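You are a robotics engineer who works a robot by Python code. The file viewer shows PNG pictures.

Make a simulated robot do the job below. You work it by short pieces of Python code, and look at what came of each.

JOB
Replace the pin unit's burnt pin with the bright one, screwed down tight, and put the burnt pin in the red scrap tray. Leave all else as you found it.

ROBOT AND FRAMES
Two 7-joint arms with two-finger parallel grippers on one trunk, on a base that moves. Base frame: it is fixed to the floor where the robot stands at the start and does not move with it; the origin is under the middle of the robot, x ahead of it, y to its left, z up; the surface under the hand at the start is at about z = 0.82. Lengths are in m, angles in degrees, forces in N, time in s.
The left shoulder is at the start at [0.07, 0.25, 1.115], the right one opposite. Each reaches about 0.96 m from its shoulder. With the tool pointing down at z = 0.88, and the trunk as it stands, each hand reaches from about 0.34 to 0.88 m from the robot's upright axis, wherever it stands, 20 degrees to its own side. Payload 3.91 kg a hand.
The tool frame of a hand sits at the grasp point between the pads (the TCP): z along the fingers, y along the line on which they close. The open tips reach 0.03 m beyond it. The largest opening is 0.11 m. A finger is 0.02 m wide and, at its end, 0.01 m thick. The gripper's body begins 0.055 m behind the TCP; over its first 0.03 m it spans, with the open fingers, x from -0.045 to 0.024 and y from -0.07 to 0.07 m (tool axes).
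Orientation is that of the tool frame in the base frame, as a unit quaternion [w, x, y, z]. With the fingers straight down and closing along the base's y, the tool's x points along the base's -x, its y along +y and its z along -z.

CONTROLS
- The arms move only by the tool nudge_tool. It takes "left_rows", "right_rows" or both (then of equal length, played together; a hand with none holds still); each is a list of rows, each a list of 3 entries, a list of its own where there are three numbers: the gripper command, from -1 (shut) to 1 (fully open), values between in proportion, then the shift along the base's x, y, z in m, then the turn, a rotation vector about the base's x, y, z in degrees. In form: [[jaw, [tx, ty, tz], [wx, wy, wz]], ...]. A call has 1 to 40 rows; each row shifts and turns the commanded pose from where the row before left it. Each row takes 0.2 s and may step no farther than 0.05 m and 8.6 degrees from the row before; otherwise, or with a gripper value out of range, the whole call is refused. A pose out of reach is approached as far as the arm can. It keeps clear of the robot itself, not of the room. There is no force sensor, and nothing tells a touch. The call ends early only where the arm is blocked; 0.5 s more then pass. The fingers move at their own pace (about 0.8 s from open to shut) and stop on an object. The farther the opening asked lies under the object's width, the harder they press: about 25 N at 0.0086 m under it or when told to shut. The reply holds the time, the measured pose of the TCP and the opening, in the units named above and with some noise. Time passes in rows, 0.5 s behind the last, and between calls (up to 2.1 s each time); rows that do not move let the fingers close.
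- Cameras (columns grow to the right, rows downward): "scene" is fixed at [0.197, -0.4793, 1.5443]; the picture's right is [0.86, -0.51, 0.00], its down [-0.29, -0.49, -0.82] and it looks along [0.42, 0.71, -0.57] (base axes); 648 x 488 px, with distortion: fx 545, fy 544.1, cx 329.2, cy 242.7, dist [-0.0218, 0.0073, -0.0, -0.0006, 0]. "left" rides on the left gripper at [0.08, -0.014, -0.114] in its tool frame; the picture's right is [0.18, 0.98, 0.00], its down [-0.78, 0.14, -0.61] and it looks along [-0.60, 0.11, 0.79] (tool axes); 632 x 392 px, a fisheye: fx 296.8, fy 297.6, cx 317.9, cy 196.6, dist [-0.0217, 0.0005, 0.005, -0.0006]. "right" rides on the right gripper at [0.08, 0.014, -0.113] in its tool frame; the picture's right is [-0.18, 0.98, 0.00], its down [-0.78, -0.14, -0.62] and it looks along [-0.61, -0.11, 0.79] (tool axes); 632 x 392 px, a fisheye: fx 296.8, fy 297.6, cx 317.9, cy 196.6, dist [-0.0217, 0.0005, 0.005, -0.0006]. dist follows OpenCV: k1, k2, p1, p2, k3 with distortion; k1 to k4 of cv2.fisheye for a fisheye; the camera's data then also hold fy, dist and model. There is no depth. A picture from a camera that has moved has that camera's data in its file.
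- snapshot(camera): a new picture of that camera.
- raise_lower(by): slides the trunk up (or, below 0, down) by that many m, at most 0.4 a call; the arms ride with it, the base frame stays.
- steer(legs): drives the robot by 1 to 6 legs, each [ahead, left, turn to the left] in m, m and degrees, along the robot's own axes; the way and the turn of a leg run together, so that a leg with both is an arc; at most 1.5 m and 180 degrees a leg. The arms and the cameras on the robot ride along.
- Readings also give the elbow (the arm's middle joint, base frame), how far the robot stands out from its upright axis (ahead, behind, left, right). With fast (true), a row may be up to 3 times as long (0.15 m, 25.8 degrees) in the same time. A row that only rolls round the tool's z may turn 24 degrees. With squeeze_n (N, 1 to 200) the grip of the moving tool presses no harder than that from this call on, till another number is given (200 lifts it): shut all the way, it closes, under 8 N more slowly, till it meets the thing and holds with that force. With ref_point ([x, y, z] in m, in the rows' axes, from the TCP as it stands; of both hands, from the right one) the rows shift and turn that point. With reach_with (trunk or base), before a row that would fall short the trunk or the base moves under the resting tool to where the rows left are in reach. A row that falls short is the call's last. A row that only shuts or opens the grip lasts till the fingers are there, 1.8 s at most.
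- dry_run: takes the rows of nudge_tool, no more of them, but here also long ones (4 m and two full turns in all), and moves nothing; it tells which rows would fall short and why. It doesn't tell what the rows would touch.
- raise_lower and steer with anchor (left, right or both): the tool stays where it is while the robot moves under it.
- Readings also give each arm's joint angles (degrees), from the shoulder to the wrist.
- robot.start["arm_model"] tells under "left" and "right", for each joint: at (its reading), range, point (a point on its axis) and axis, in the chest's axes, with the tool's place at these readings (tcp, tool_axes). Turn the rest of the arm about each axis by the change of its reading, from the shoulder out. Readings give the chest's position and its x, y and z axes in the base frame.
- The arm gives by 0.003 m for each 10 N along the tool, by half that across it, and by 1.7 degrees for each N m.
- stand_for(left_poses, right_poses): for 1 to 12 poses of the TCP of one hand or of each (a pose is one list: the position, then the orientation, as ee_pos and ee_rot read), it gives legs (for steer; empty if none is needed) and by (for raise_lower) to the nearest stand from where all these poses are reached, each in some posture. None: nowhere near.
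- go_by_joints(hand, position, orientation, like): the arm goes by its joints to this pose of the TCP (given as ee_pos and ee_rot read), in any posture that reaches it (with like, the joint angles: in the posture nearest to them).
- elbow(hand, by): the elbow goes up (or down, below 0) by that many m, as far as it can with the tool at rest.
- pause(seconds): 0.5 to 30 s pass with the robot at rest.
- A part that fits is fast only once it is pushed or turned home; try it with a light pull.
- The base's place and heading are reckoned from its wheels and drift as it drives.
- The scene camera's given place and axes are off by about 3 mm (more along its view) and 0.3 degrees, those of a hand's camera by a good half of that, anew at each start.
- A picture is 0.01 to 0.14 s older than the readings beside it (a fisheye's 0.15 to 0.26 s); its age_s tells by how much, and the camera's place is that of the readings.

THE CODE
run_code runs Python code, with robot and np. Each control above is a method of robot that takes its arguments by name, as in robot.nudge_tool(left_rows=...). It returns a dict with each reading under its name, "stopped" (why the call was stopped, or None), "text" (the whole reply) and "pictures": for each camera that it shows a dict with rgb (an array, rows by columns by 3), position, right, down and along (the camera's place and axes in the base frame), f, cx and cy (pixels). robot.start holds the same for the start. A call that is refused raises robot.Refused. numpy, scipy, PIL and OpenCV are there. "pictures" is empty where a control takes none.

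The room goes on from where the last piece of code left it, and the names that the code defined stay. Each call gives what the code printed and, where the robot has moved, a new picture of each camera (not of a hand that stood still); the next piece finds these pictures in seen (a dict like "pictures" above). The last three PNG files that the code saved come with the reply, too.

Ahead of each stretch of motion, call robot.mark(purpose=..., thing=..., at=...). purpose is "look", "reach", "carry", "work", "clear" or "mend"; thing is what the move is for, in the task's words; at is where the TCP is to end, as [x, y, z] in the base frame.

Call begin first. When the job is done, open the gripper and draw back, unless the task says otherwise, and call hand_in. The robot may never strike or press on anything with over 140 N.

Request:
begin()

```text
The code runs in /workdir/runs/start0.
time_s: 0.0
left_ee_pos: [0.3178, 0.4733, 1.1288]
left_ee_rot: [0.0, 0.0, 1.0, -0.002]
left_grip_width: 0.1097
left_joint angles: [37.0, 119.3, -16.4, 125.6, 122.7, -94.7, 23.3]
left_elbow: [-0.031, 0.6036, 1.2796]
right_ee_pos: [0.5708, 0.0872, 1.0719]
right_ee_rot: [-0.001, 0.001, 1.0, 0.001]
right_grip_width: 0.1101
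right_joint angles: [99.8, 4.6, -80.6, 79.5, -82.1, 101.6, -103.5]
right_elbow: [0.4645, -0.2618, 1.1871]
trunk travel left (down, up): [-0.55, 0.39]
robot x, y, heading: [-0.0029, 0.0015, 0.0]
stands out: [0.618, 0.29, 0.688, 0.33]
chest position: [0.0036, 0.0007, 1.115]
chest axes: [[1.0, 0.0, -0.0029], [0.0, 1.0, -0.0019], [0.0029, 0.0019, 1.0]]
at 0 s; pictures: scene, right, left
```

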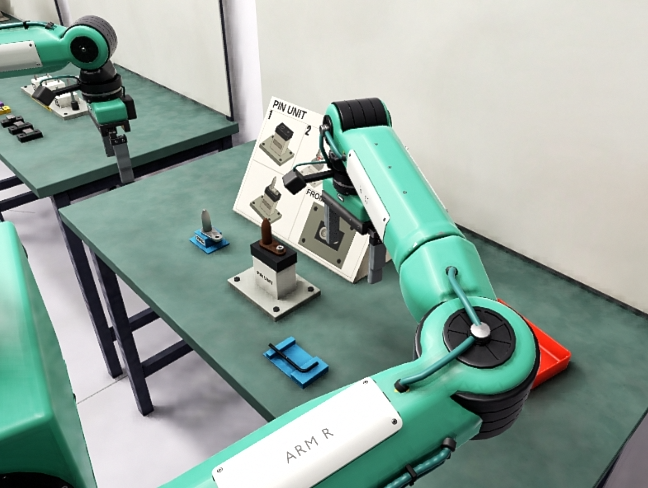

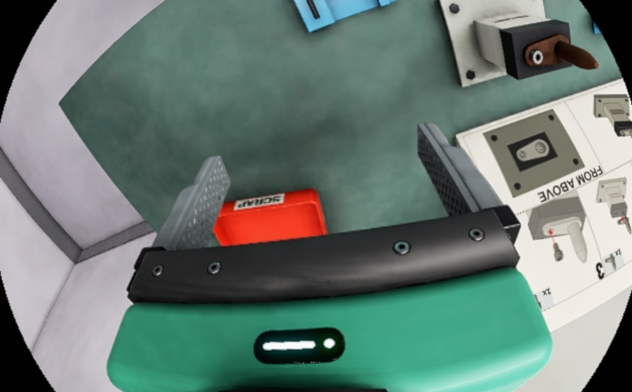

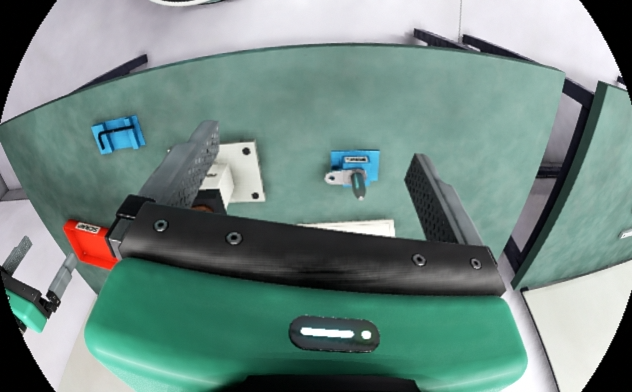

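```python
import cv2, pickle, json
from PIL import Image
S=robot.start
print({k:(v if k not in('pictures',) else None) for k,v in S.items()})
P=S['pictures']
for k,p in P.items():
    print(k,{a:b for a,b in p.items() if a!='rgb'})
def crop(p,x0,y0,x1,y1,s,name):
    im=Image.fromarray(np.asarray(p['rgb']).astype(np.uint8)[y0:y1,x0:x1]).resize((int((x1-x0)*s),int((y1-y0)*s)),Image.LANCZOS)
    im.save(name)
crop(P['scene'],170,80,400,400,4,'a.png')
crop(P['right'],420,0,632,330,4,'b.png')
crop(P['left'],60,90,420,280,4,'c.png')
```

```text
{'stopped': None, 'text': 'time_s: 0.0\nleft_ee_pos: [0.3178, 0.4733, 1.1288]\nleft_ee_rot: [0.0, 0.0, 1.0, -0.002]\nleft_grip_width: 0.1097\nleft_joint angles: [37.0, 119.3, -16.4, 125.6, 122.7, -94.7, 23.3]\nleft_elbow: [-0.031, 0.6036, 1.2796]\nright_ee_pos: [0.5708, 0.0872, 1.0719]\nright_ee_rot: [-0.001, 0.001, 1.0, 0.001]\nright_grip_width: 0.1101\nright_joint angles: [99.8, 4.6, -80.6, 79.5, -82.1, 101.6, -103.5]\nright_elbow: [0.4645, -0.2618, 1.1871]\ntrunk travel left (down, up): [-0.55, 0.39]\nrobot x, y, heading: [-0.0029, 0.0015, 0.0]\nstands out: [0.618, 0.29, 0.688, 0.33]\nchest position: [0.0036, 0.0007, 1.115]\nchest axes: [[1.0, 0.0, -0.0029], [0.0, 1.0, -0.0019], [0.0029, 0.0019, 1.0]]', 'time_s': 0.0, 'left_ee_pos': [0.3178, 0.4733, 1.1288], 'left_ee_rot': [0.0, 0.0, 1.0, -0.002], 'left_grip_width': 0.1097, 'left_joint angles': [37.0, 119.3, -16.4, 125.6, 122.7, -94.7, 23.3], 'left_elbow': [-0.031, 0.6036, 1.2796], 'right_ee_pos': [0.5708, 0.0872, 1.0719], 'right_ee_rot': [-0.001, 0.001, 1.0, 0.001], 'right_grip_width': 0.1101, 'right_joint angles': [99.8, 4.6, -80.6, 79.5, -82.1, 101.6, -103.5], 'right_elbow': [0.4645, -0.2618, 1.1871], 'trunk travel left (down, up)': [-0.55, 0.39], 'robot x, y, heading': [-0.0029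, 0.0015, 0.0], 'stands out': [0.618, 0.29, 0.688, 0.33], 'chest position': [0.0036, 0.0007, 1.115], 'chest axes': [[1.0, 0.0, -0.0029], [0.0, 1.0, -0.0019], [0.0029, 0.0019, 1.0]], 'pictures': None, 'arm_model': {'left': {'at': [37.05, 119.32, -16.36, 125.55, 122.74, -94.69, 23.34], 'range': [[-66.0, 170.0], [-23.0, 147.0], [-147.0, 147.0], [2.0, 144.0], [-164.0, 164.0], [-115.0, 115.0], [-172.0, 172.0]], 'point': [[0.0668, 0.1723, 0.0009], [0.0668, 0.2479, 0.001], [0.0313, 0.3524, 0.048], [-0.0334, 0.5991, 0.1653], [0.0807, 0.5681, 0.1863], [0.3109, 0.4687, 0.2078], [0.3111, 0.4689, 0.1528]], 'axis': [[0.0, -1.0, -0.0019], [0.7964, -0.0012, 0.6048], [0.2961, -0.8712, -0.3916], [0.2816, 0.4714, -0.8357], [-0.9147, 0.3949, -0.0855], [-0.396, -0.9182, -0.0042], [-0.005, -0.0024, 1.0]], 'slides': [False, False, False, False, False, False, False], 'tcp': [0.3118, 0.4692, 0.0178], 'tool_axes': [[-1.0, -0.0001, -0.005], [-0.0001, 1.0, 0.0024], [0.005, 0.0024, -1.0]]}, 'right': {'at': [99.83, 4.56, -80.62, 79.45, -82.14, 101.57, -103.51], 'range': [[-66.0, 170.0], [-23.0, 147.0], [-147.0, 147.0], [2.0, 144.0], [-164.0, 164.0], [-115.0, 115.0], [-172.0, 172.0]], 'point': [[0.0668, -0.1765, 0.0002], [0.0668, -0.2521, 0.0], [0.1846, -0.2617, 0.0208], [0.4605, -0.2644, 0.0727], [0.5066, -0.1569, 0.0997], [0.5639, 0.0826, 0.1511], [0.5642, 0.0828, 0.0961]], 'axis': [[0.0, -1.0, -0.0019], [0.1735, 0.0019, -0.9848], [0.9817, -0.0799, 0.1728], [-0.1839, -0.1643, 0.9691], [0.2279, 0.9519, 0.2047], [-0.9723, 0.2336, -0.0039], [0.0048, 0.0032, -1.0]], 'slides': [False, False, False, False, False, False, False], 'tcp': [0.5648, 0.0832, -0.0389], 'tool_axes': [[-1.0, 0.0, -0.0048], [-0.0001, 1.0, 0.0032], [0.0048, 0.0032, -1.0]]}}}
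scene {'position': array([ 0.197 , -0.4793,  1.5443]), 'right': array([ 0.8628, -0.5056,  0.    ]), 'down': array([-0.2859, -0.4879, -0.8247]), 'along': array([ 0.417 ,  0.7115, -0.5655]), 'f': 545.0, 'cx': 329.2, 'cy': 242.7, 'fy': 544.1, 'dist': array([-0.0218,  0.0073, -0.    , -0.0006,  0.    ]), 'model': 'radial', 'age_s': 0.091}
right {'position': array([0.4919, 0.1029, 1.1837]), 'right': array([ 0.1775,  0.9841, -0.0012]), 'down': array([ 0.7757, -0.1391,  0.6156]), 'along': array([ 0.6057, -0.1102, -0.788 ]), 'f': 296.8, 'cx': 317.9, 'cy': 196.6, 'fy': 297.6, 'dist': array([-0.0217,  0.0005,  0.005 , -0.0006]), 'model': 'fisheye', 'age_s': 0.231}
left {'position': array([0.2374, 0.4599, 1.243 ]), 'right': array([-1.775e-01,  9.842e-01,  4.000e-04]), 'down': array([0.7759, 0.1397, 0.6152]), 'along': array([ 0.6053,  0.1095, -0.7884]), 'f': 296.8, 'cx': 317.9, 'cy': 196.6, 'fy': 297.6, 'dist': array([-0.0217,  0.0005,  0.005 , -0.0006]), 'model': 'fisheye', 'age_s': 0.173}
at 0 s; pictures: a.png, b.png, c.png
```

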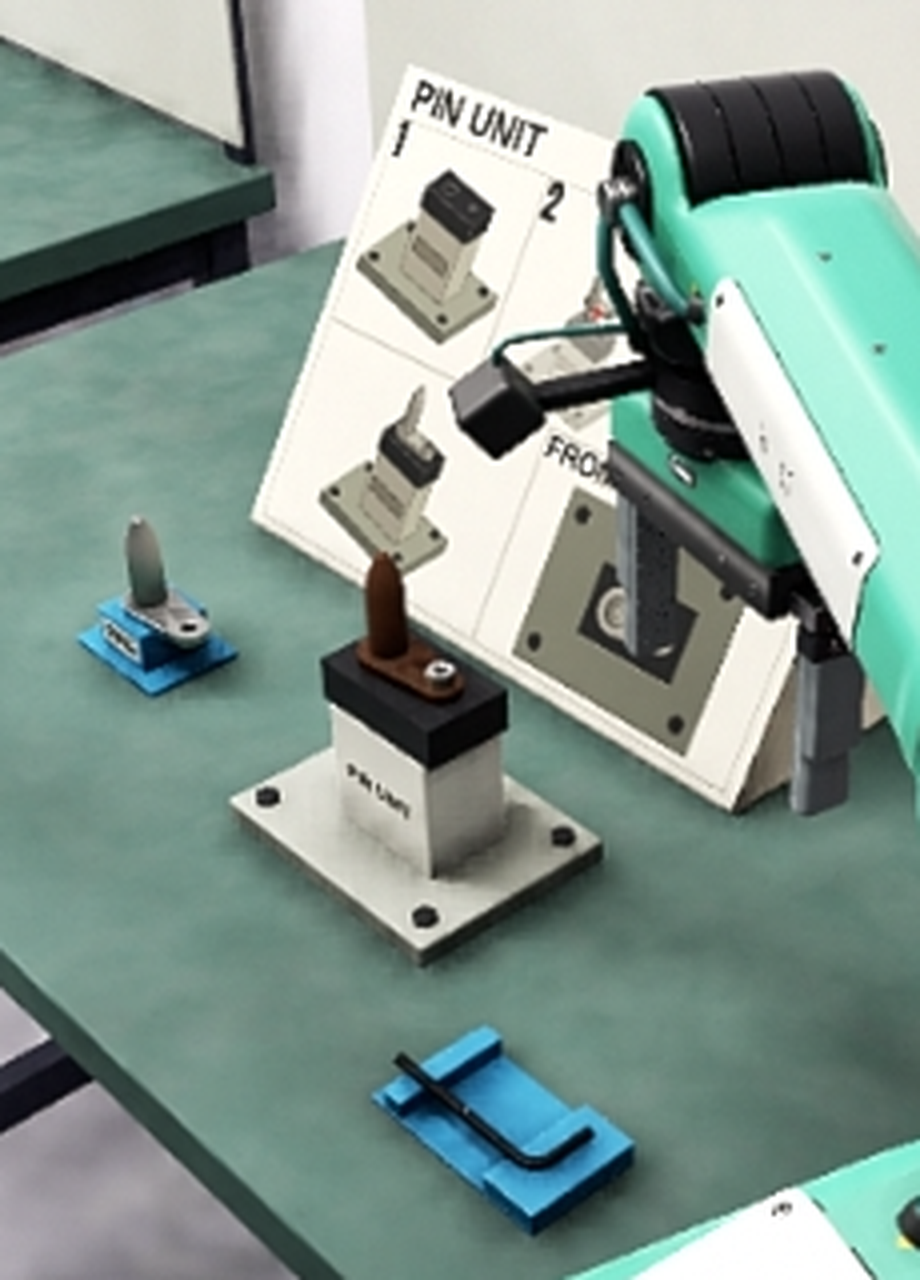

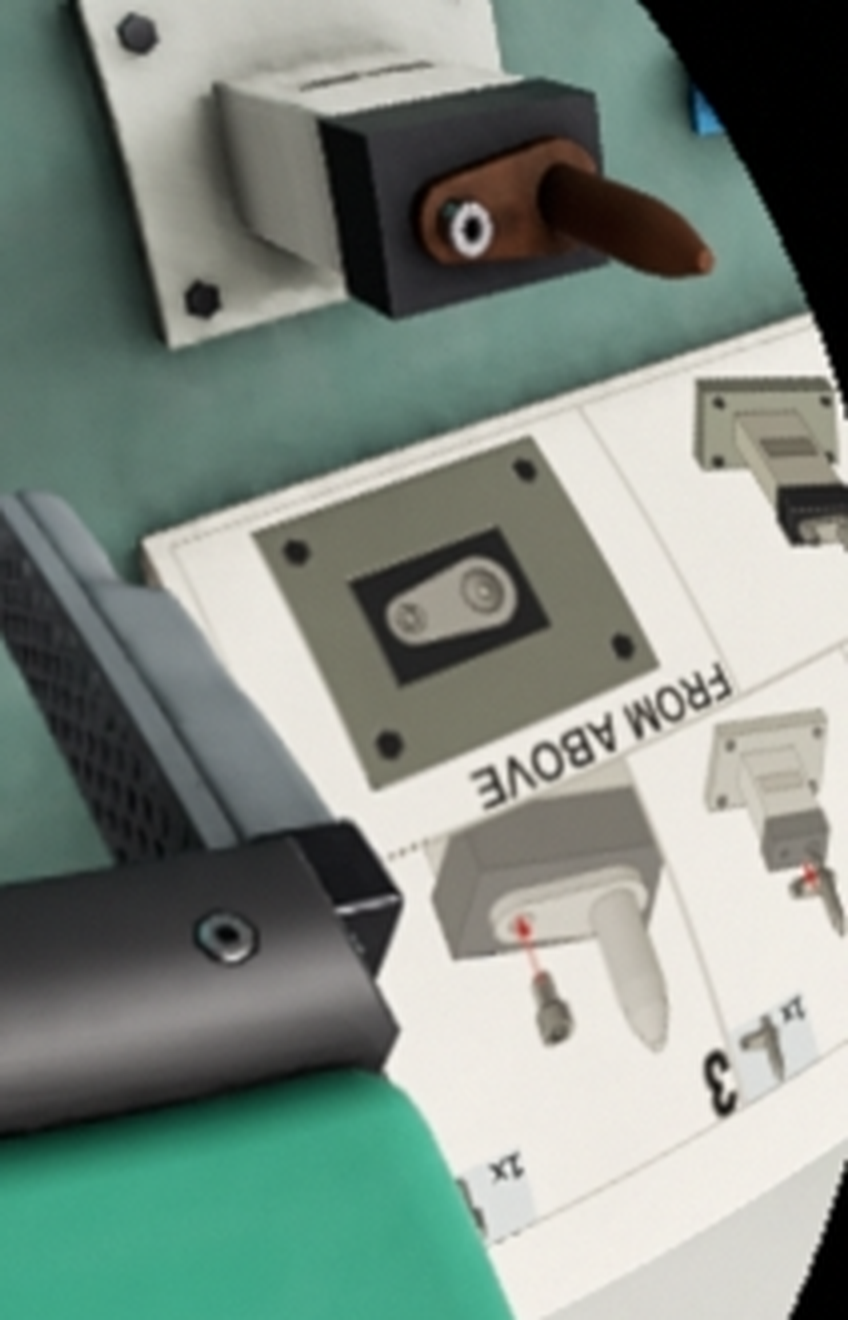

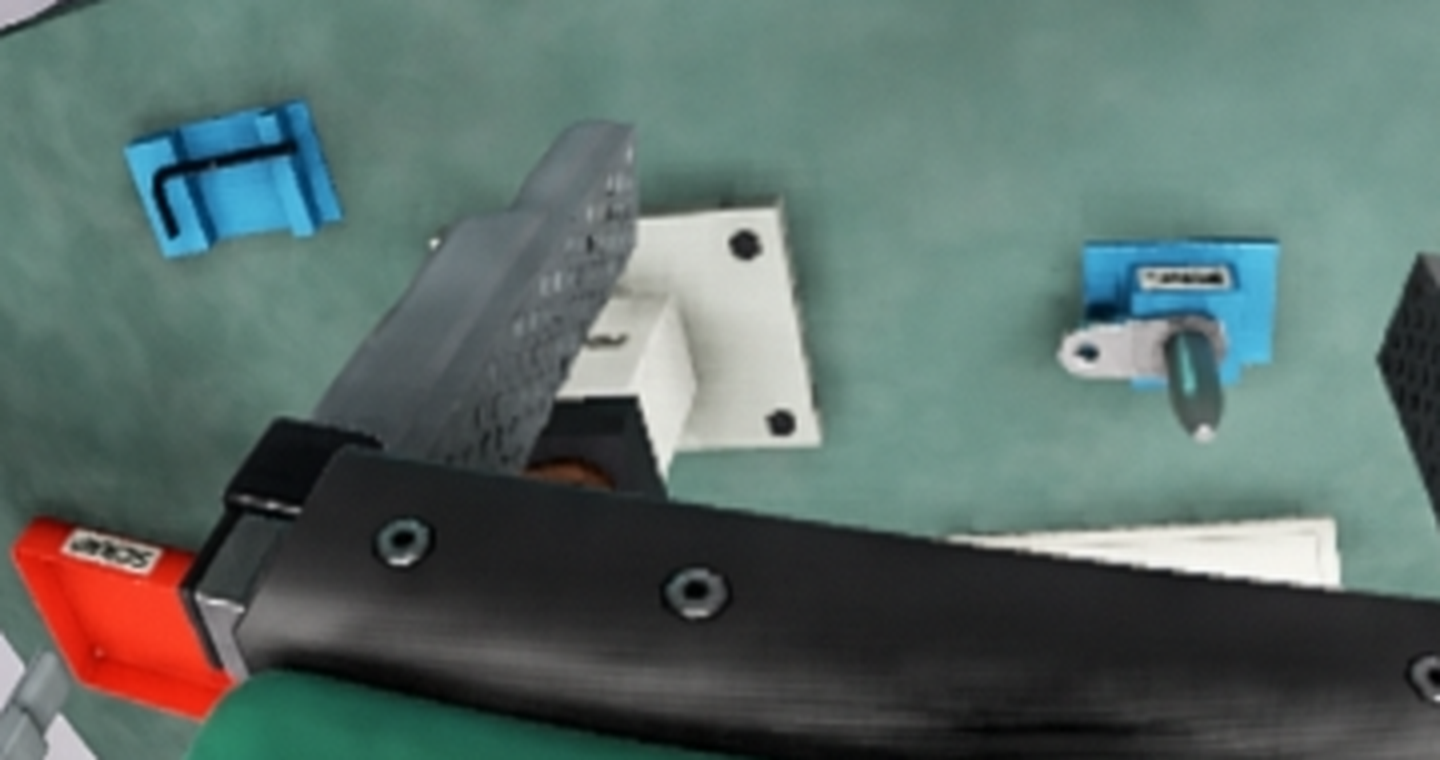

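```python
from scipy.spatial.transform import Rotation as Rot
from scipy.optimize import least_squares
def Rcam(p): return np.array([p['right'],p['down'],p['along']],float)
def orth(R):
    U,_,V=np.linalg.svd(R); return U@V
def proj(p,X):
    X=np.atleast_2d(np.asarray(X,float))
    c=(X-np.asarray(p['position']))@orth(Rcam(p)).T
    d=np.asarray(p['dist'],float)
    if p['model']=='fisheye':
        r=np.hypot(c[:,0],c[:,1]); th=np.arctan2(r,c[:,2])
        td=th*(1+d[0]*th**2+d[1]*th**4+d[2]*th**6+d[3]*th**8)
        x=c[:,0]/np.maximum(r,1e-12)*td; y=c[:,1]/np.maximum(r,1e-12)*td
    else:
        a=c[:,0]/c[:,2]; b=c[:,1]/c[:,2]; r2=a*a+b*b
        k=1+d[0]*r2+d[1]*r2**2+d[4]*r2**3
        x=a*k+2*d[2]*a*b+d[3]*(r2+2*a*a); y=b*k+d[2]*(r2+2*b*b)+2*d[3]*a*b
    return np.stack([x*p['f']+p['cx'],y*p['fy']+p['cy']],1)
def ray(p,uv):
    x=(uv[0]-p['cx'])/p['f']; y=(uv[1]-p['cy'])/p['fy']; d=np.asarray(p['dist'],float)
    if p['model']=='fisheye':
        td=np.hypot(x,y); th=td
        for i in range(20): th=td/(1+d[0]*th**2+d[1]*th**4+d[2]*th**6+d[3]*th**8)
        c=np.array([x/max(td,1e-12)*np.sin(th),y/max(td,1e-12)*np.sin(th),np.cos(th)])
    else:
        a,b=x,y
        for i in range(20):
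            r2=a*a+b*b;k=1+d[0]*r2+d[1]*r2**2+d[4]*r2**3
            a=(x-2*d[2]*a*b-d[3]*(r2+2*a*a))/k; b=(y-d[2]*(r2+2*b*b)-2*d[3]*a*b)/k
        c=np.array([a,b,1.]); c/=np.linalg.norm(c)
    return orth(Rcam(p)).T@c
def onz(p,uv,z):
    r=ray(p,uv); o=np.asarray(p['position'],float); return o+r*(z-o[2])/r[2]
def tri(obs):
    A=np.zeros((3,3));b=np.zeros(3)
    for p,uv in obs:
        r=ray(p,uv);M=np.eye(3)-np.outer(r,r);A+=M;b+=M@np.asarray(p['position'])
    X=np.linalg.solve(A,b)
    return X,[np.round(proj(p,X)[0]-uv,2) for p,uv in obs]
def avg(cam,n=6):
    ps=[]
    for i in range(n):
        r=robot.snapshot(camera=cam); ps.append(r['pictures'][cam])
    p=dict(ps[-1]); p['rgb']=np.mean([np.asarray(q['rgb'],float) for q in ps],0)
    for k in('position','right','down','along'): p[k]=np.mean([q[k] for q in ps],0)
    p['r']={k:v for k,v in r.items() if k!='pictures'}
    return p
from PIL import ImageDraw
def crop(p,x0,y0,x1,y1,s,name,pts=None,gamma=1.0,grid=10,lines=None):
    a=np.clip(np.asarray(p['rgb'],float),0,255)/255
    a=(a**gamma*255)
    M=np.array([[s,0,(-x0+0.5)*s-0.5],[0,s,(-y0+0.5)*s-0.5]],float)
    b=cv2.warpAffine(a.astype(np.float32),M,(int((x1-x0)*s),int((y1-y0)*s)),flags=cv2.INTER_CUBIC)
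    im=Image.fromarray(np.clip(b,0,255).astype(np.uint8)); d=ImageDraw.Draw(im)
    f=lambda u,v:((u-x0+0.5)*s-0.5,(v-y0+0.5)*s-0.5)
    if grid:
        for u in range(int(np.ceil(x0/grid)*grid),x1,grid):
            x,_=f(u,0); d.line([x,0,x,8],fill=(255,255,0)); d.text((x+2,8),str(u),fill=(255,255,0))
        for v in range(int(np.ceil(y0/grid)*grid),y1,grid):
            _,y=f(0,v); d.line([0,y,8,y],fill=(255,255,0)); d.text((10,y-5),str(v),fill=(255,255,0))
    if pts is not None:
        for u,v in pts:
            x,y=f(u,v); d.ellipse([x-2,y-2,x+2,y+2],fill=(255,0,255))
    if lines is not None:
        for L in lines:
            d.line([f(u,v) for u,v in L],fill=(255,0,255),width=1)
    if name: im.save(name)
    return im
sc0=avg('scene',8); r0=avg('right',8); l0=avg('left',8)
print(sc0['r']['text']); print(r0['position'],l0['position'])
crop(sc0,220,205,330,325,9,'a.png',gamma=0.8)
crop(r0,430,0,620,100,7,'b.png',gamma=0.8)
crop(sc0,255,325,335,395,12,'c.png',gamma=0.8)
```

```text
taken
[0.4919 0.1029 1.1837] [0.2374 0.4599 1.243 ]
at 0 s; pictures: a.png, b.png, c.png
```

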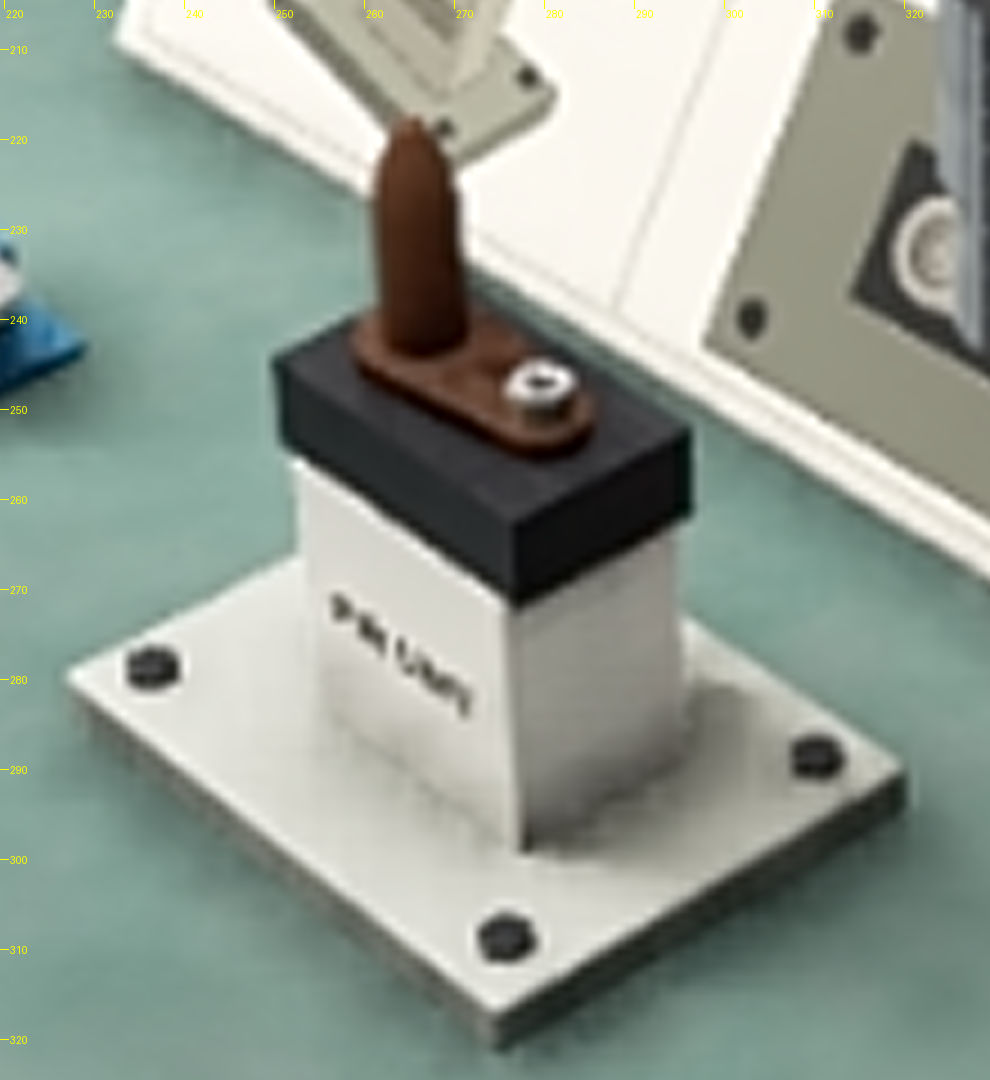

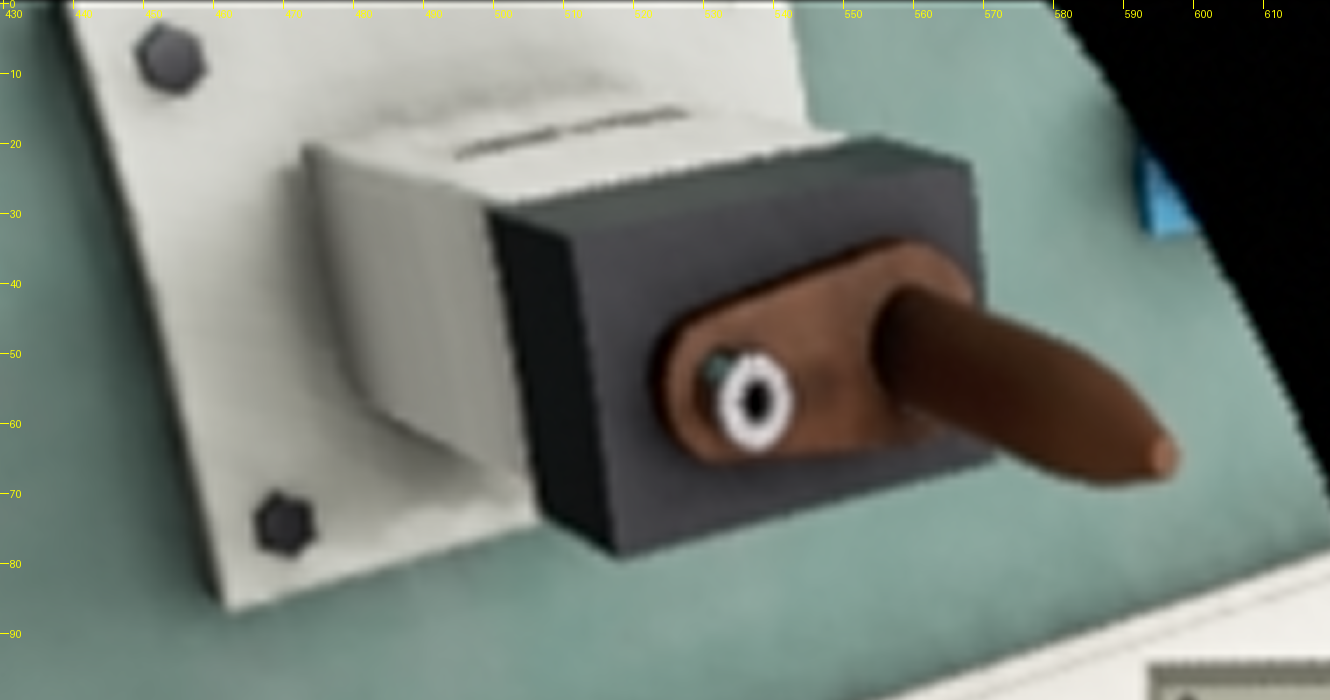

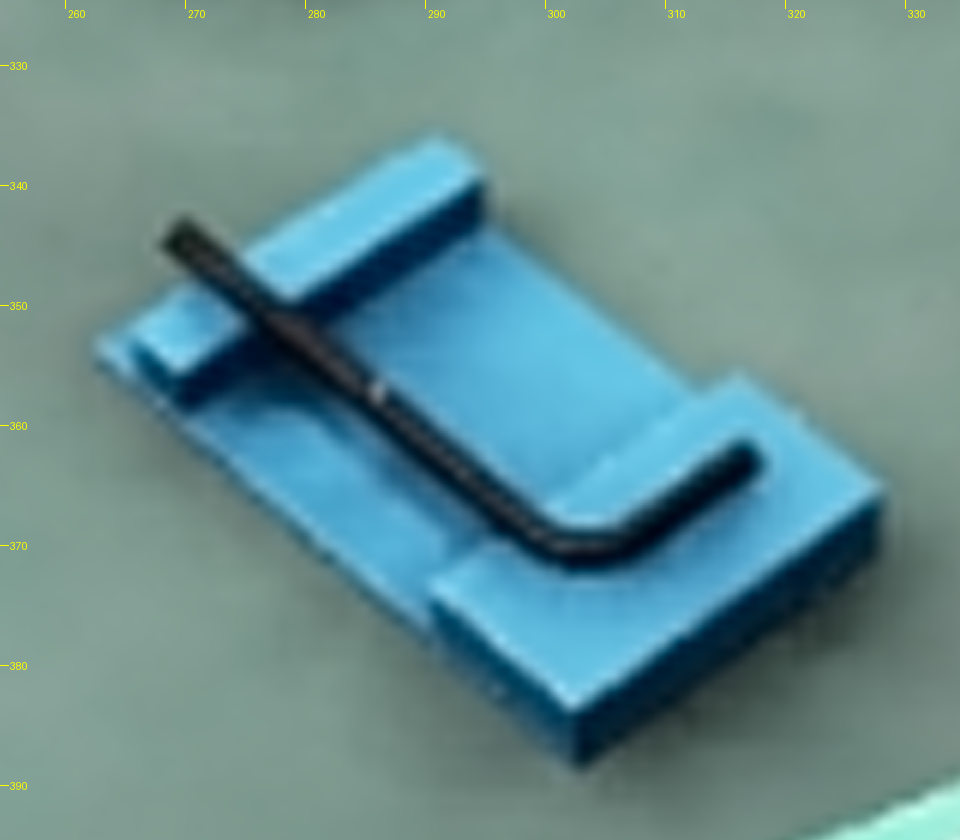

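```python
crop(l0,85,105,155,165,14,'a.png',gamma=0.8)
crop(l0,315,140,395,210,12,'b.png',gamma=0.8)
crop(sc0,180,200,240,260,14,'c.png',gamma=0.8)
```

```text
at 0 s; pictures: a.png, b.png, c.png
```

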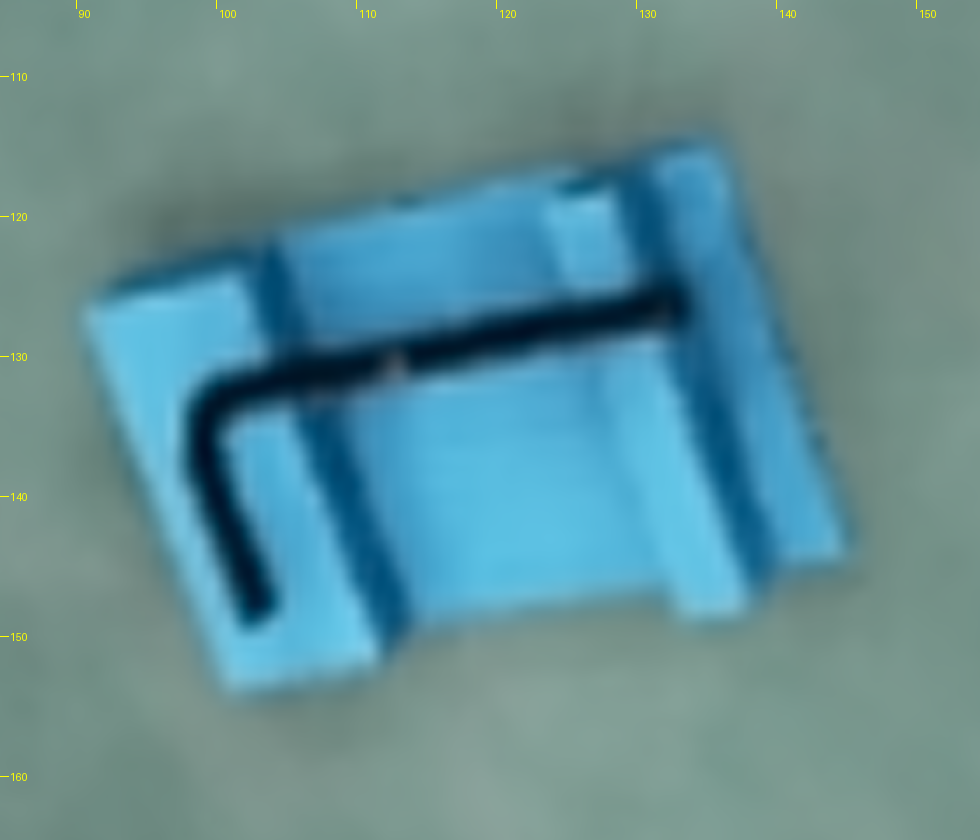

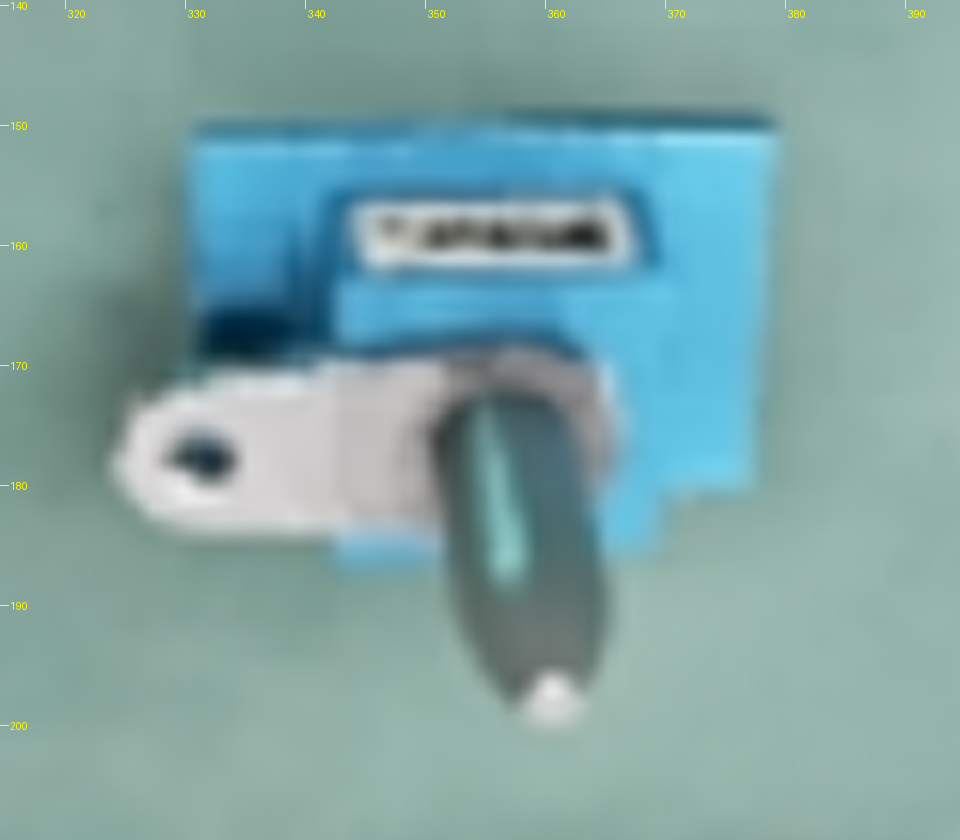

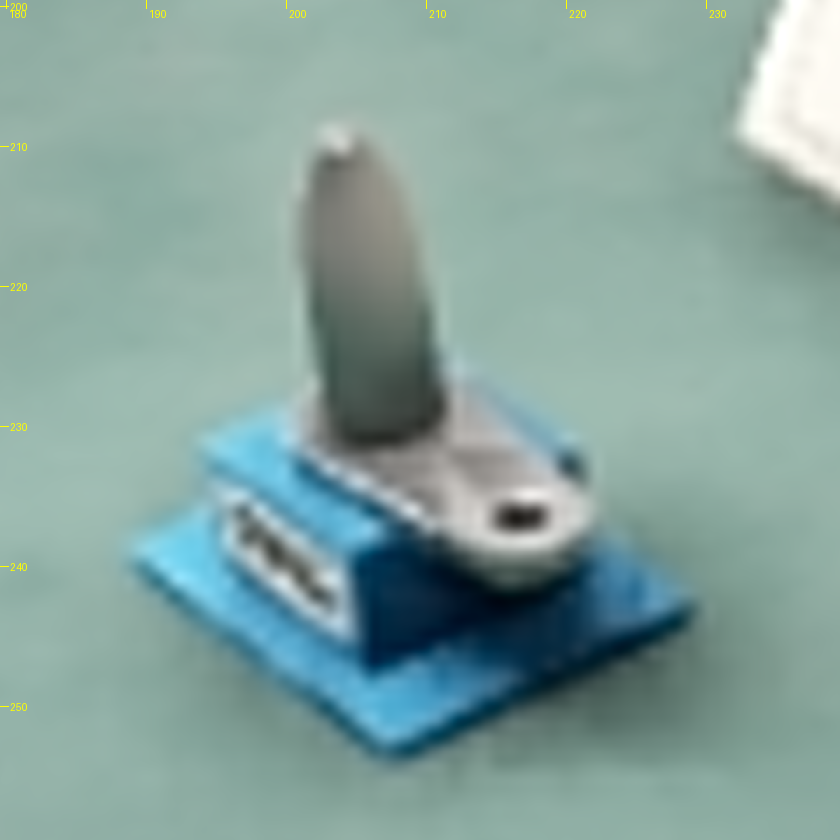

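```python
im=crop(r0,490,80,632,320,6,None,gamma=1.3,grid=0).rotate(160,expand=True); im.save('a.png')
crop(r0,280,0,410,45,10,'b.png',gamma=0.8)
crop(l0,180,130,280,220,10,'c.png',gamma=0.8)
```

```text
at 0 s; pictures: a.png, b.png, c.png
```

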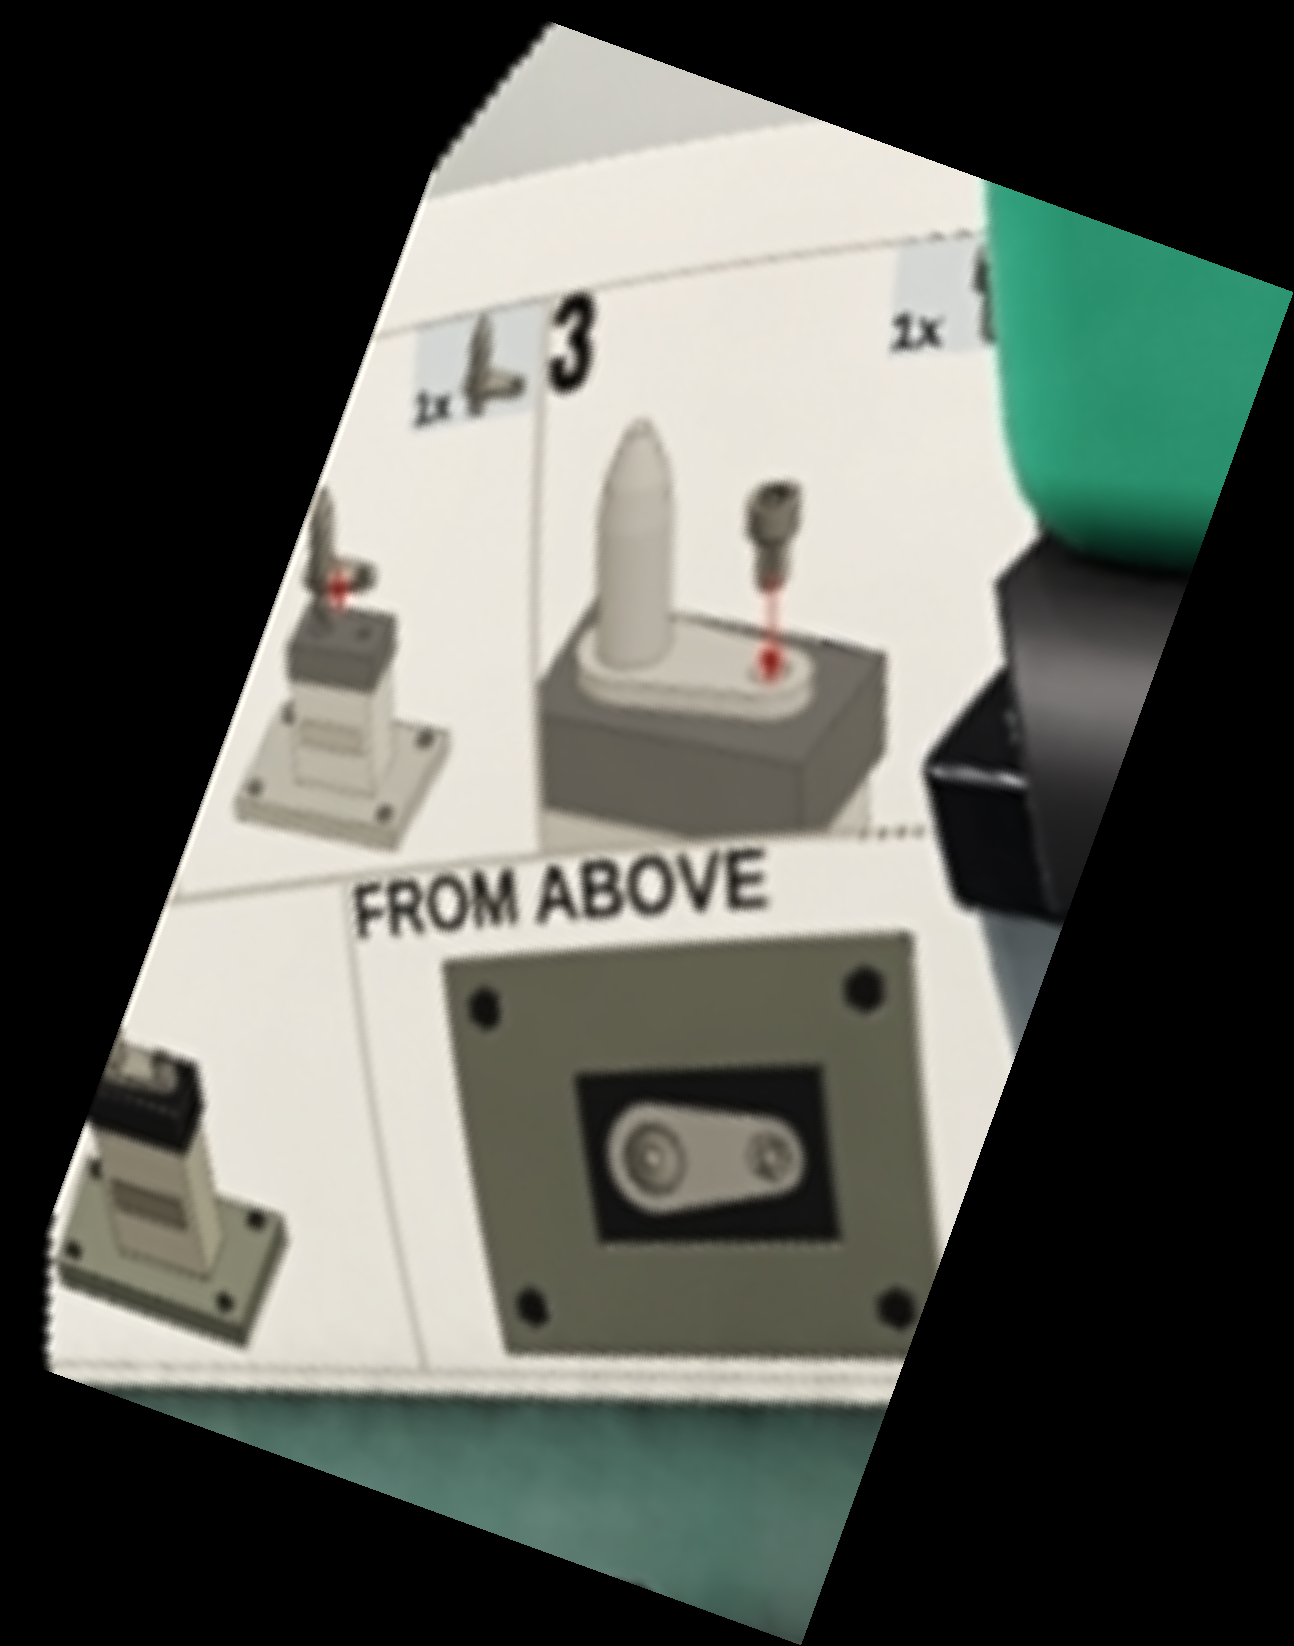

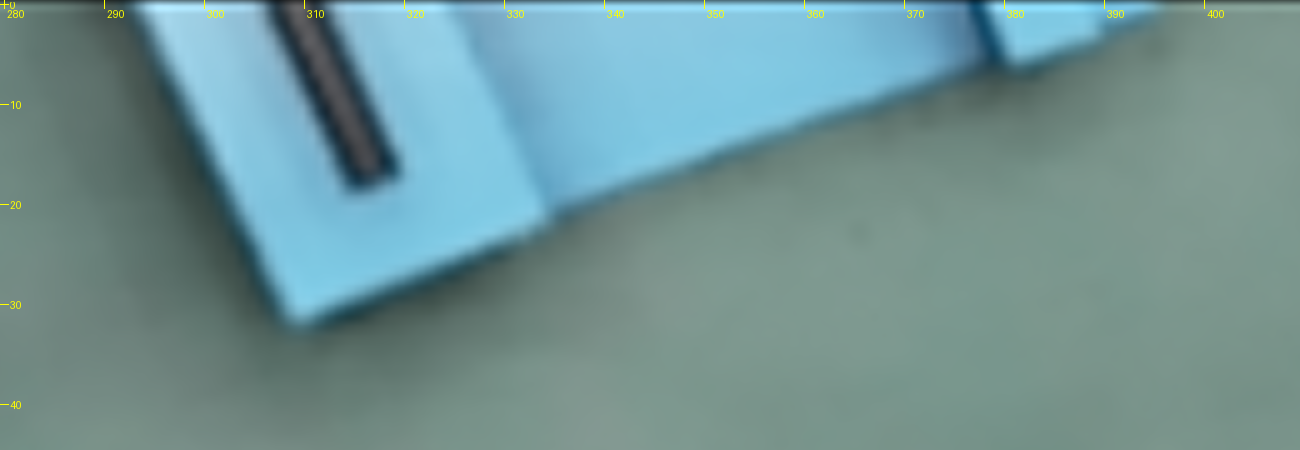

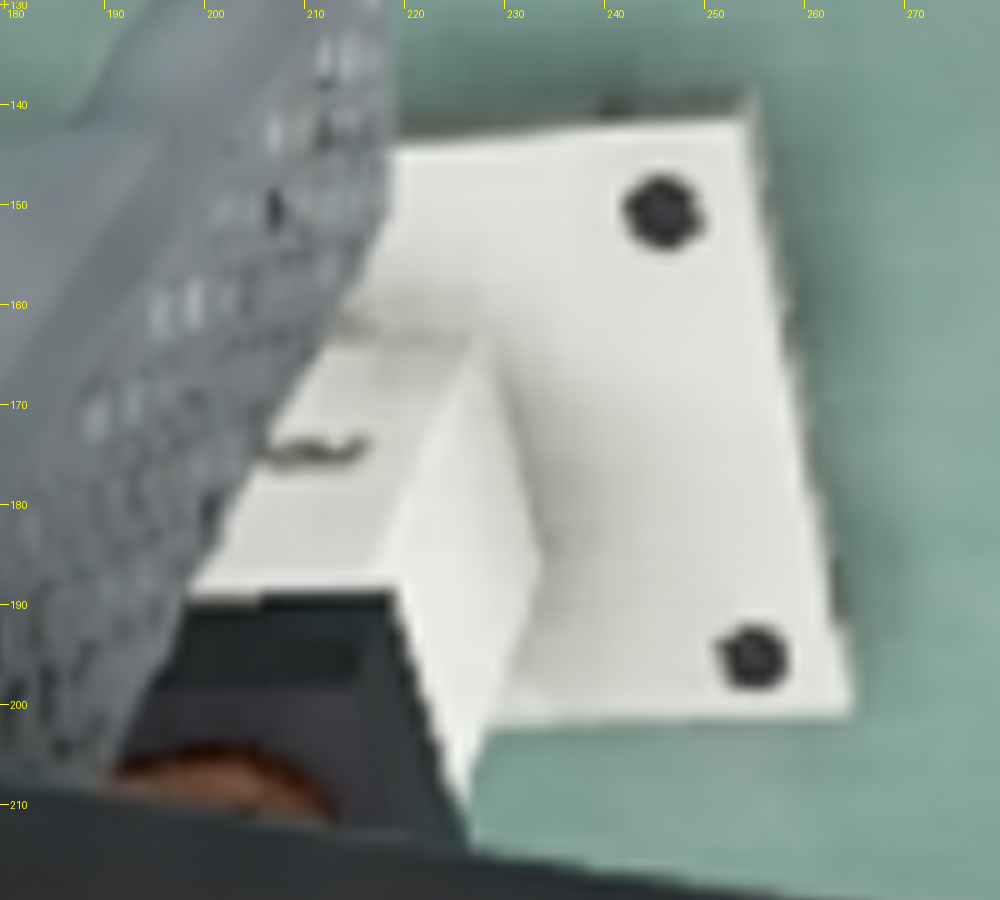

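```python
np.set_printoptions(precision=4,suppress=True,linewidth=150)
T={
'screwtop':[(sc0,(279.7,247.2)),(r0,(537.5,56.7))],
'oldtip':[(sc0,(265.0,218.3)),(r0,(595.7,65.0))],
'blk_near_right':[(sc0,(276.6,261.8)),(r0,(511,33.3))],
'blk_far_right':[(sc0,(296.2,252.5)),(r0,(518,79.2))],
'blk_near_left':[(sc0,(249.7,244.5)),(r0,(568,22.8)),(l0,(215.7,198.3))],
'bolt_nr':[(sc0,(275.8,308.3)),(r0,(454.2,8))],
'bolt_fr':[(sc0,(310.2,288.3)),(r0,(470.5,74.5))],
'bolt_nl':[(sc0,(236.4,278.3)),(l0,(245.8,151))],
'plate_nl':[(sc0,(226.8,279.8)),(l0,(254.2,141.5))],
'plate_fr':[(sc0,(320,290)),(r0,(462,86.8))],
'key_short':[(sc0,(317.3,362.3)),(r0,(316.8,18)),(l0,(103,148.8))],
'key_long':[(sc0,(268.7,343.5)),(l0,(133.6,126.3))],
'rest_fr':[(sc0,(328.3,365.3)),(r0,(309,32.3)),(l0,(100.5,154.2))],
'rest_nr':[(sc0,(302.5,383.8)),(l0,(90.3,126.3))],
'newtip':[(sc0,(203.6,209.4)),(l0,(360.7,198))],
'newhole':[(sc0,(216.7,236.3)),(l0,(331.2,177.8))],
}
X={}
for k,o in T.items():
    X[k],e=tri(o); print(k,X[k],e)
for uv in[(317.3,362.3),(307.5,369.5),(298,367.5),(268.7,343.5)]: print(onz(sc0,uv,0.837))
for uv in[(103,148.8),(99.0,137.5),(103,131.6),(133.6,126.3)]: print(onz(l0,uv,0.837))
for uv in[(215,203),(315,189),(328,234)]: print('tray',onz(r0,uv,0.845))
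for uv in[(571,353),(497,298),(532,380)]: print('tray',onz(sc0,uv,0.845))
for uv in[(233,209),(353,283)]: print('card',onz(sc0,uv,0.82))
```

```text
screwtop [0.5445 0.2971 0.9538] [array([0.49, 0.16]), array([ 0.66, -0.65])]
oldtip [0.5369 0.3384 0.997 ] [array([0.78, 0.83]), array([ 2.04, -0.33])]
blk_near_right [0.5256 0.2723 0.9422] [array([0.64, 0.19]), array([ 0.8, -0.9])]
blk_far_right [0.5721 0.2844 0.9397] [array([0.28, 0.01]), array([ 0.25, -0.43])]
blk_near_left [0.5087 0.3628 0.9302] [array([0.11, 1.46]), array([ 1.37, -0.6 ]), array([0.05, 1.53])]
bolt_nr [0.5105 0.2573 0.8461] [array([0.49, 0.09]), array([ 0.41, -0.62])]
bolt_fr [0.595  0.275  0.8487] [array([ 0.09, -0.01]), array([ 0.05, -0.13])]
bolt_nl [0.4795 0.3879 0.8412] [array([-0.87,  0.87]), array([-0.05,  1.6 ])]
plate_nl [0.4627 0.3996 0.8365] [array([-0.73,  0.69]), array([-0.05,  1.32])]
plate_fr [0.6123 0.2652 0.8441] [array([ 0.21, -0.04]), array([ 0.09, -0.31])]
key_short [0.5107 0.0987 0.8396] [array([-0.62,  1.43]), array([ 0.79, -0.74]), array([-0.22,  1.61])]
key_long [0.4572 0.1833 0.8401] [array([-1.05,  0.96]), array([-0.04,  1.47])]
rest_fr [0.5257 0.0863 0.8363] [array([-0.48,  1.09]), array([ 0.11, -0.97]), array([0.04, 1.5 ])]
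rest_nr [0.4667 0.0735 0.8356] [array([-1.4 ,  1.31]), array([-0.03,  1.68])]
newtip [0.4827 0.5661 0.9156] [array([-0.47,  0.63]), array([0.03, 1.24])]
newhole [0.492  0.527  0.8623] [array([-0.58,  0.68]), array([-0.01,  1.28])]
[0.5144 0.1032 0.837 ]
[0.4918 0.0973 0.837 ]
[0.4799 0.1095 0.837 ]
[0.461  0.1874 0.837 ]
[0.5088 0.0979 0.837 ]
[0.4848 0.0934 0.837 ]
[0.4716 0.1069 0.837 ]
[0.456  0.1816 0.837 ]
tray [ 0.7365 -0.1028  0.845 ]
tray [0.7381 0.0539 0.845 ]
tray [0.8304 0.058  0.845 ]
tray [ 0.9059 -0.1109  0.845 ]
tray [0.9013 0.0651 0.845 ]
tray [ 0.7993 -0.1193  0.845 ]
card [0.5946 0.6908 0.82  ]
card [0.6981 0.2759 0.82  ]
at 0 s; pictures: none, as the robot has not moved
```

```python
AM=S['arm_model']
def q2R(q): return Rot.from_quat([q[1],q[2],q[3],q[0]]).as_matrix()
def R2q(R):
    q=Rot.from_matrix(R).as_quat(); return [float(q[3]),float(q[0]),float(q[1]),float(q[2])]
CH=np.array(S['chest position']); CA=orth(np.array(S['chest axes']).T)
def fk(h,q,full=False):
    m=AM[h]; R=np.eye(3); t=np.zeros(3); pts=[]
    for i in range(7):
        a=np.array(m['axis'][i]); a/=np.linalg.norm(a); p=np.array(m['point'][i])
        pts.append(CH+CA@(R@p+t))
        Ri=Rot.from_rotvec(a*np.radians(q[i]-m['at'][i])).as_matrix()
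        t=t+R@(p-Ri@p); R=R@Ri
    pos=CH+CA@(R@np.array(m['tcp'])+t); Rt=CA@R@orth(np.array(m['tool_axes']).T)
    return (pos,Rt,pts) if full else (pos,Rt)
def ik(h,pos,R,q0,w=0.0003):
    lo,hi=np.array(AM[h]['range']).T; q0=np.clip(np.array(q0,float),lo+.1,hi-.1)
    def f(q):
        p,Rt=fk(h,q); return np.r_[(p-pos)*10,Rot.from_matrix(Rt@R.T).as_rotvec()*2,w*(q-q0)]
    s=least_squares(f,q0,bounds=(lo,hi)); return s.x,np.linalg.norm(s.fun[:6])
print(fk('right',S['right_joint angles']),fk('left',S['left_joint angles']))
def Rz(d): return Rot.from_euler('z',d,degrees=True).as_matrix()
def frame(x,z):
    z=np.array(z,float);z/=np.linalg.norm(z);x=np.array(x,float);x-=z*(x@z);x/=np.linalg.norm(x);return np.stack([x,np.cross(z,x),z],1)
def hd(d): return np.array([np.cos(np.radians(d)),np.sin(np.radians(d)),0])
Z=np.array([0,0,1.])
u=hd(102);v=hd(12)
Rp=frame(-u,0.5*v-0.866*Z); pp=np.array([0.468,0.14,0.838])-0.026*Rp[:,2]
def Ruse(h): return frame(hd(h+90),0.866*hd(h)-0.5*Z)
scr=np.array([0.5445,0.297,0.95])
for h,qs in(('right',[[80,10,-60,90,-80,80,150],[80,10,-60,90,-80,80,-170],[60,10,-30,90,90,-60,0]]),('left',[[60,20,30,100,80,-60,100],[60,20,-30,100,100,-60,100]])):
    for q0 in qs:
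        q,e=ik(h,pp,Rp,q0); print(h,'pick',np.round(q),round(e,4),fk(h,q,1)[2][3])
        for hh in (0,30,60,90):
            R=Ruse(hh); p=scr+0.03*Z+0.055*hd(hh-90)-0.026*R[:,2]
            q,e=ik(h,p,R,q if hh else np.r_[q[:6],0]); print('   use',hh,np.round(q),round(e,4),fk(h,q,1)[2][3])
```

```text
(array([0.568 , 0.0835, 1.0742]), array([[-1.    , -0.0002,  0.0008],
       [-0.0002,  1.    ,  0.0013],
       [-0.0008,  0.0013, -1.    ]])) (array([0.3153, 0.4699, 1.1304]), array([[-1.    ,  0.0012,  0.0003],
       [ 0.0012,  1.    ,  0.001 ],
       [-0.0003,  0.001 , -1.    ]]))
right pick [  61.    0.  -81.  109. -146.  105.  172.] 0.0004 [ 0.4231 -0.2343  0.9262]
   use 0 [  79.  -17.  -86.   90. -162.  108.    1.] 0.0001 [ 0.4402 -0.1162  1.0419]
   use 30 [  79.   -3.  -85.   99. -157.   78.  -16.] 0.0001 [ 0.4621 -0.2083  1.0438]
   use 60 [  82.    4.  -85.   93. -134.   44.  -47.] 0.0003 [ 0.4671 -0.2606  1.0607]
   use 90 [  70.   -3.  -65.   73.  -93.   52. -117.] 0.0006 [ 0.4481 -0.213   0.9877]
right pick [  85.    0. -100.  109. -128.   88. -170.] 0.0002 [ 0.4685 -0.2339  1.0747]
   use 0 [  95.  -17.  -97.   90. -143.  100.   16.] 0.0001 [ 0.4455 -0.1138  1.1428]
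   use 30 [  96.   -4.  -99.   99. -147.   70.    0.] 0.0001 [ 0.4666 -0.2048  1.1514]
   use 60 [ 101.    2. -106.   93. -136.   29.  -23.] 0.0003 [ 0.4647 -0.2482  1.1859]
   use 90 [ 114.   -9. -130.   73. -147.  -24.   -6.] 0.0004 [ 0.4357 -0.1742  1.2603]
right pick [ 73.   1. -90. 109.  44. -97.   2.] 0.0002 [ 0.4533 -0.2405  0.9982]
   use 0 [ 114.  -22. -111.   90.   57.  -85. -150.] 0.0005 [ 0.4051 -0.0838  1.2578]
   use 30 [ 114.   -9. -115.   99.   40.  -57. -161.] 0.0001 [ 0.4314 -0.1677  1.2673]
   use 60 [ 114.   -4. -121.   93.   30.  -19. -172.] 0.0002 [ 0.4376 -0.2096  1.2696]
   use 90 [ 109.   -6. -123.   73.   12.   21. -172.] 0.0002 [ 0.4485 -0.1949  1.2347]
left pick [  43.   33.  -60.  135.   29. -115.  172.] 0.0154 [0.3144 0.4537 0.8728]
   use 0 [ 50.  58. -52. 142.  23. -87. -22.] 0.0002 [0.2504 0.5802 0.981 ]
   use 30 [  75.   45.  -78.  132.   22. -115.    6.] 0.0009 [0.356  0.5197 1.0425]
   use 60 [ 108.   32. -116.  114.   58. -115.   46.] 0.0005 [0.4059 0.4426 1.2164]
   use 90 [ 114.   22. -128.   96.   84. -115.   61.] 0.0002 [0.4189 0.3859 1.257 ]
left pick [  44.   33.  -60.  135.   29. -115.  172.] 0.0154 [0.3144 0.4537 0.8729]
   use 0 [ 50.  58. -52. 142.  23. -87. -22.] 0.0002 [0.2504 0.5802 0.9811]
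   use 30 [  75.   45.  -78.  132.   22. -115.    6.] 0.0009 [0.356  0.5197 1.0425]
   use 60 [ 108.   32. -116.  114.   58. -115.   46.] 0.0005 [0.4059 0.4426 1.2164]
   use 90 [ 114.   22. -128.   96.   84. -115.   61.] 0.0002 [0.4189 0.3859 1.257 ]
at 0 s; pictures: none, as the robot has not moved
```

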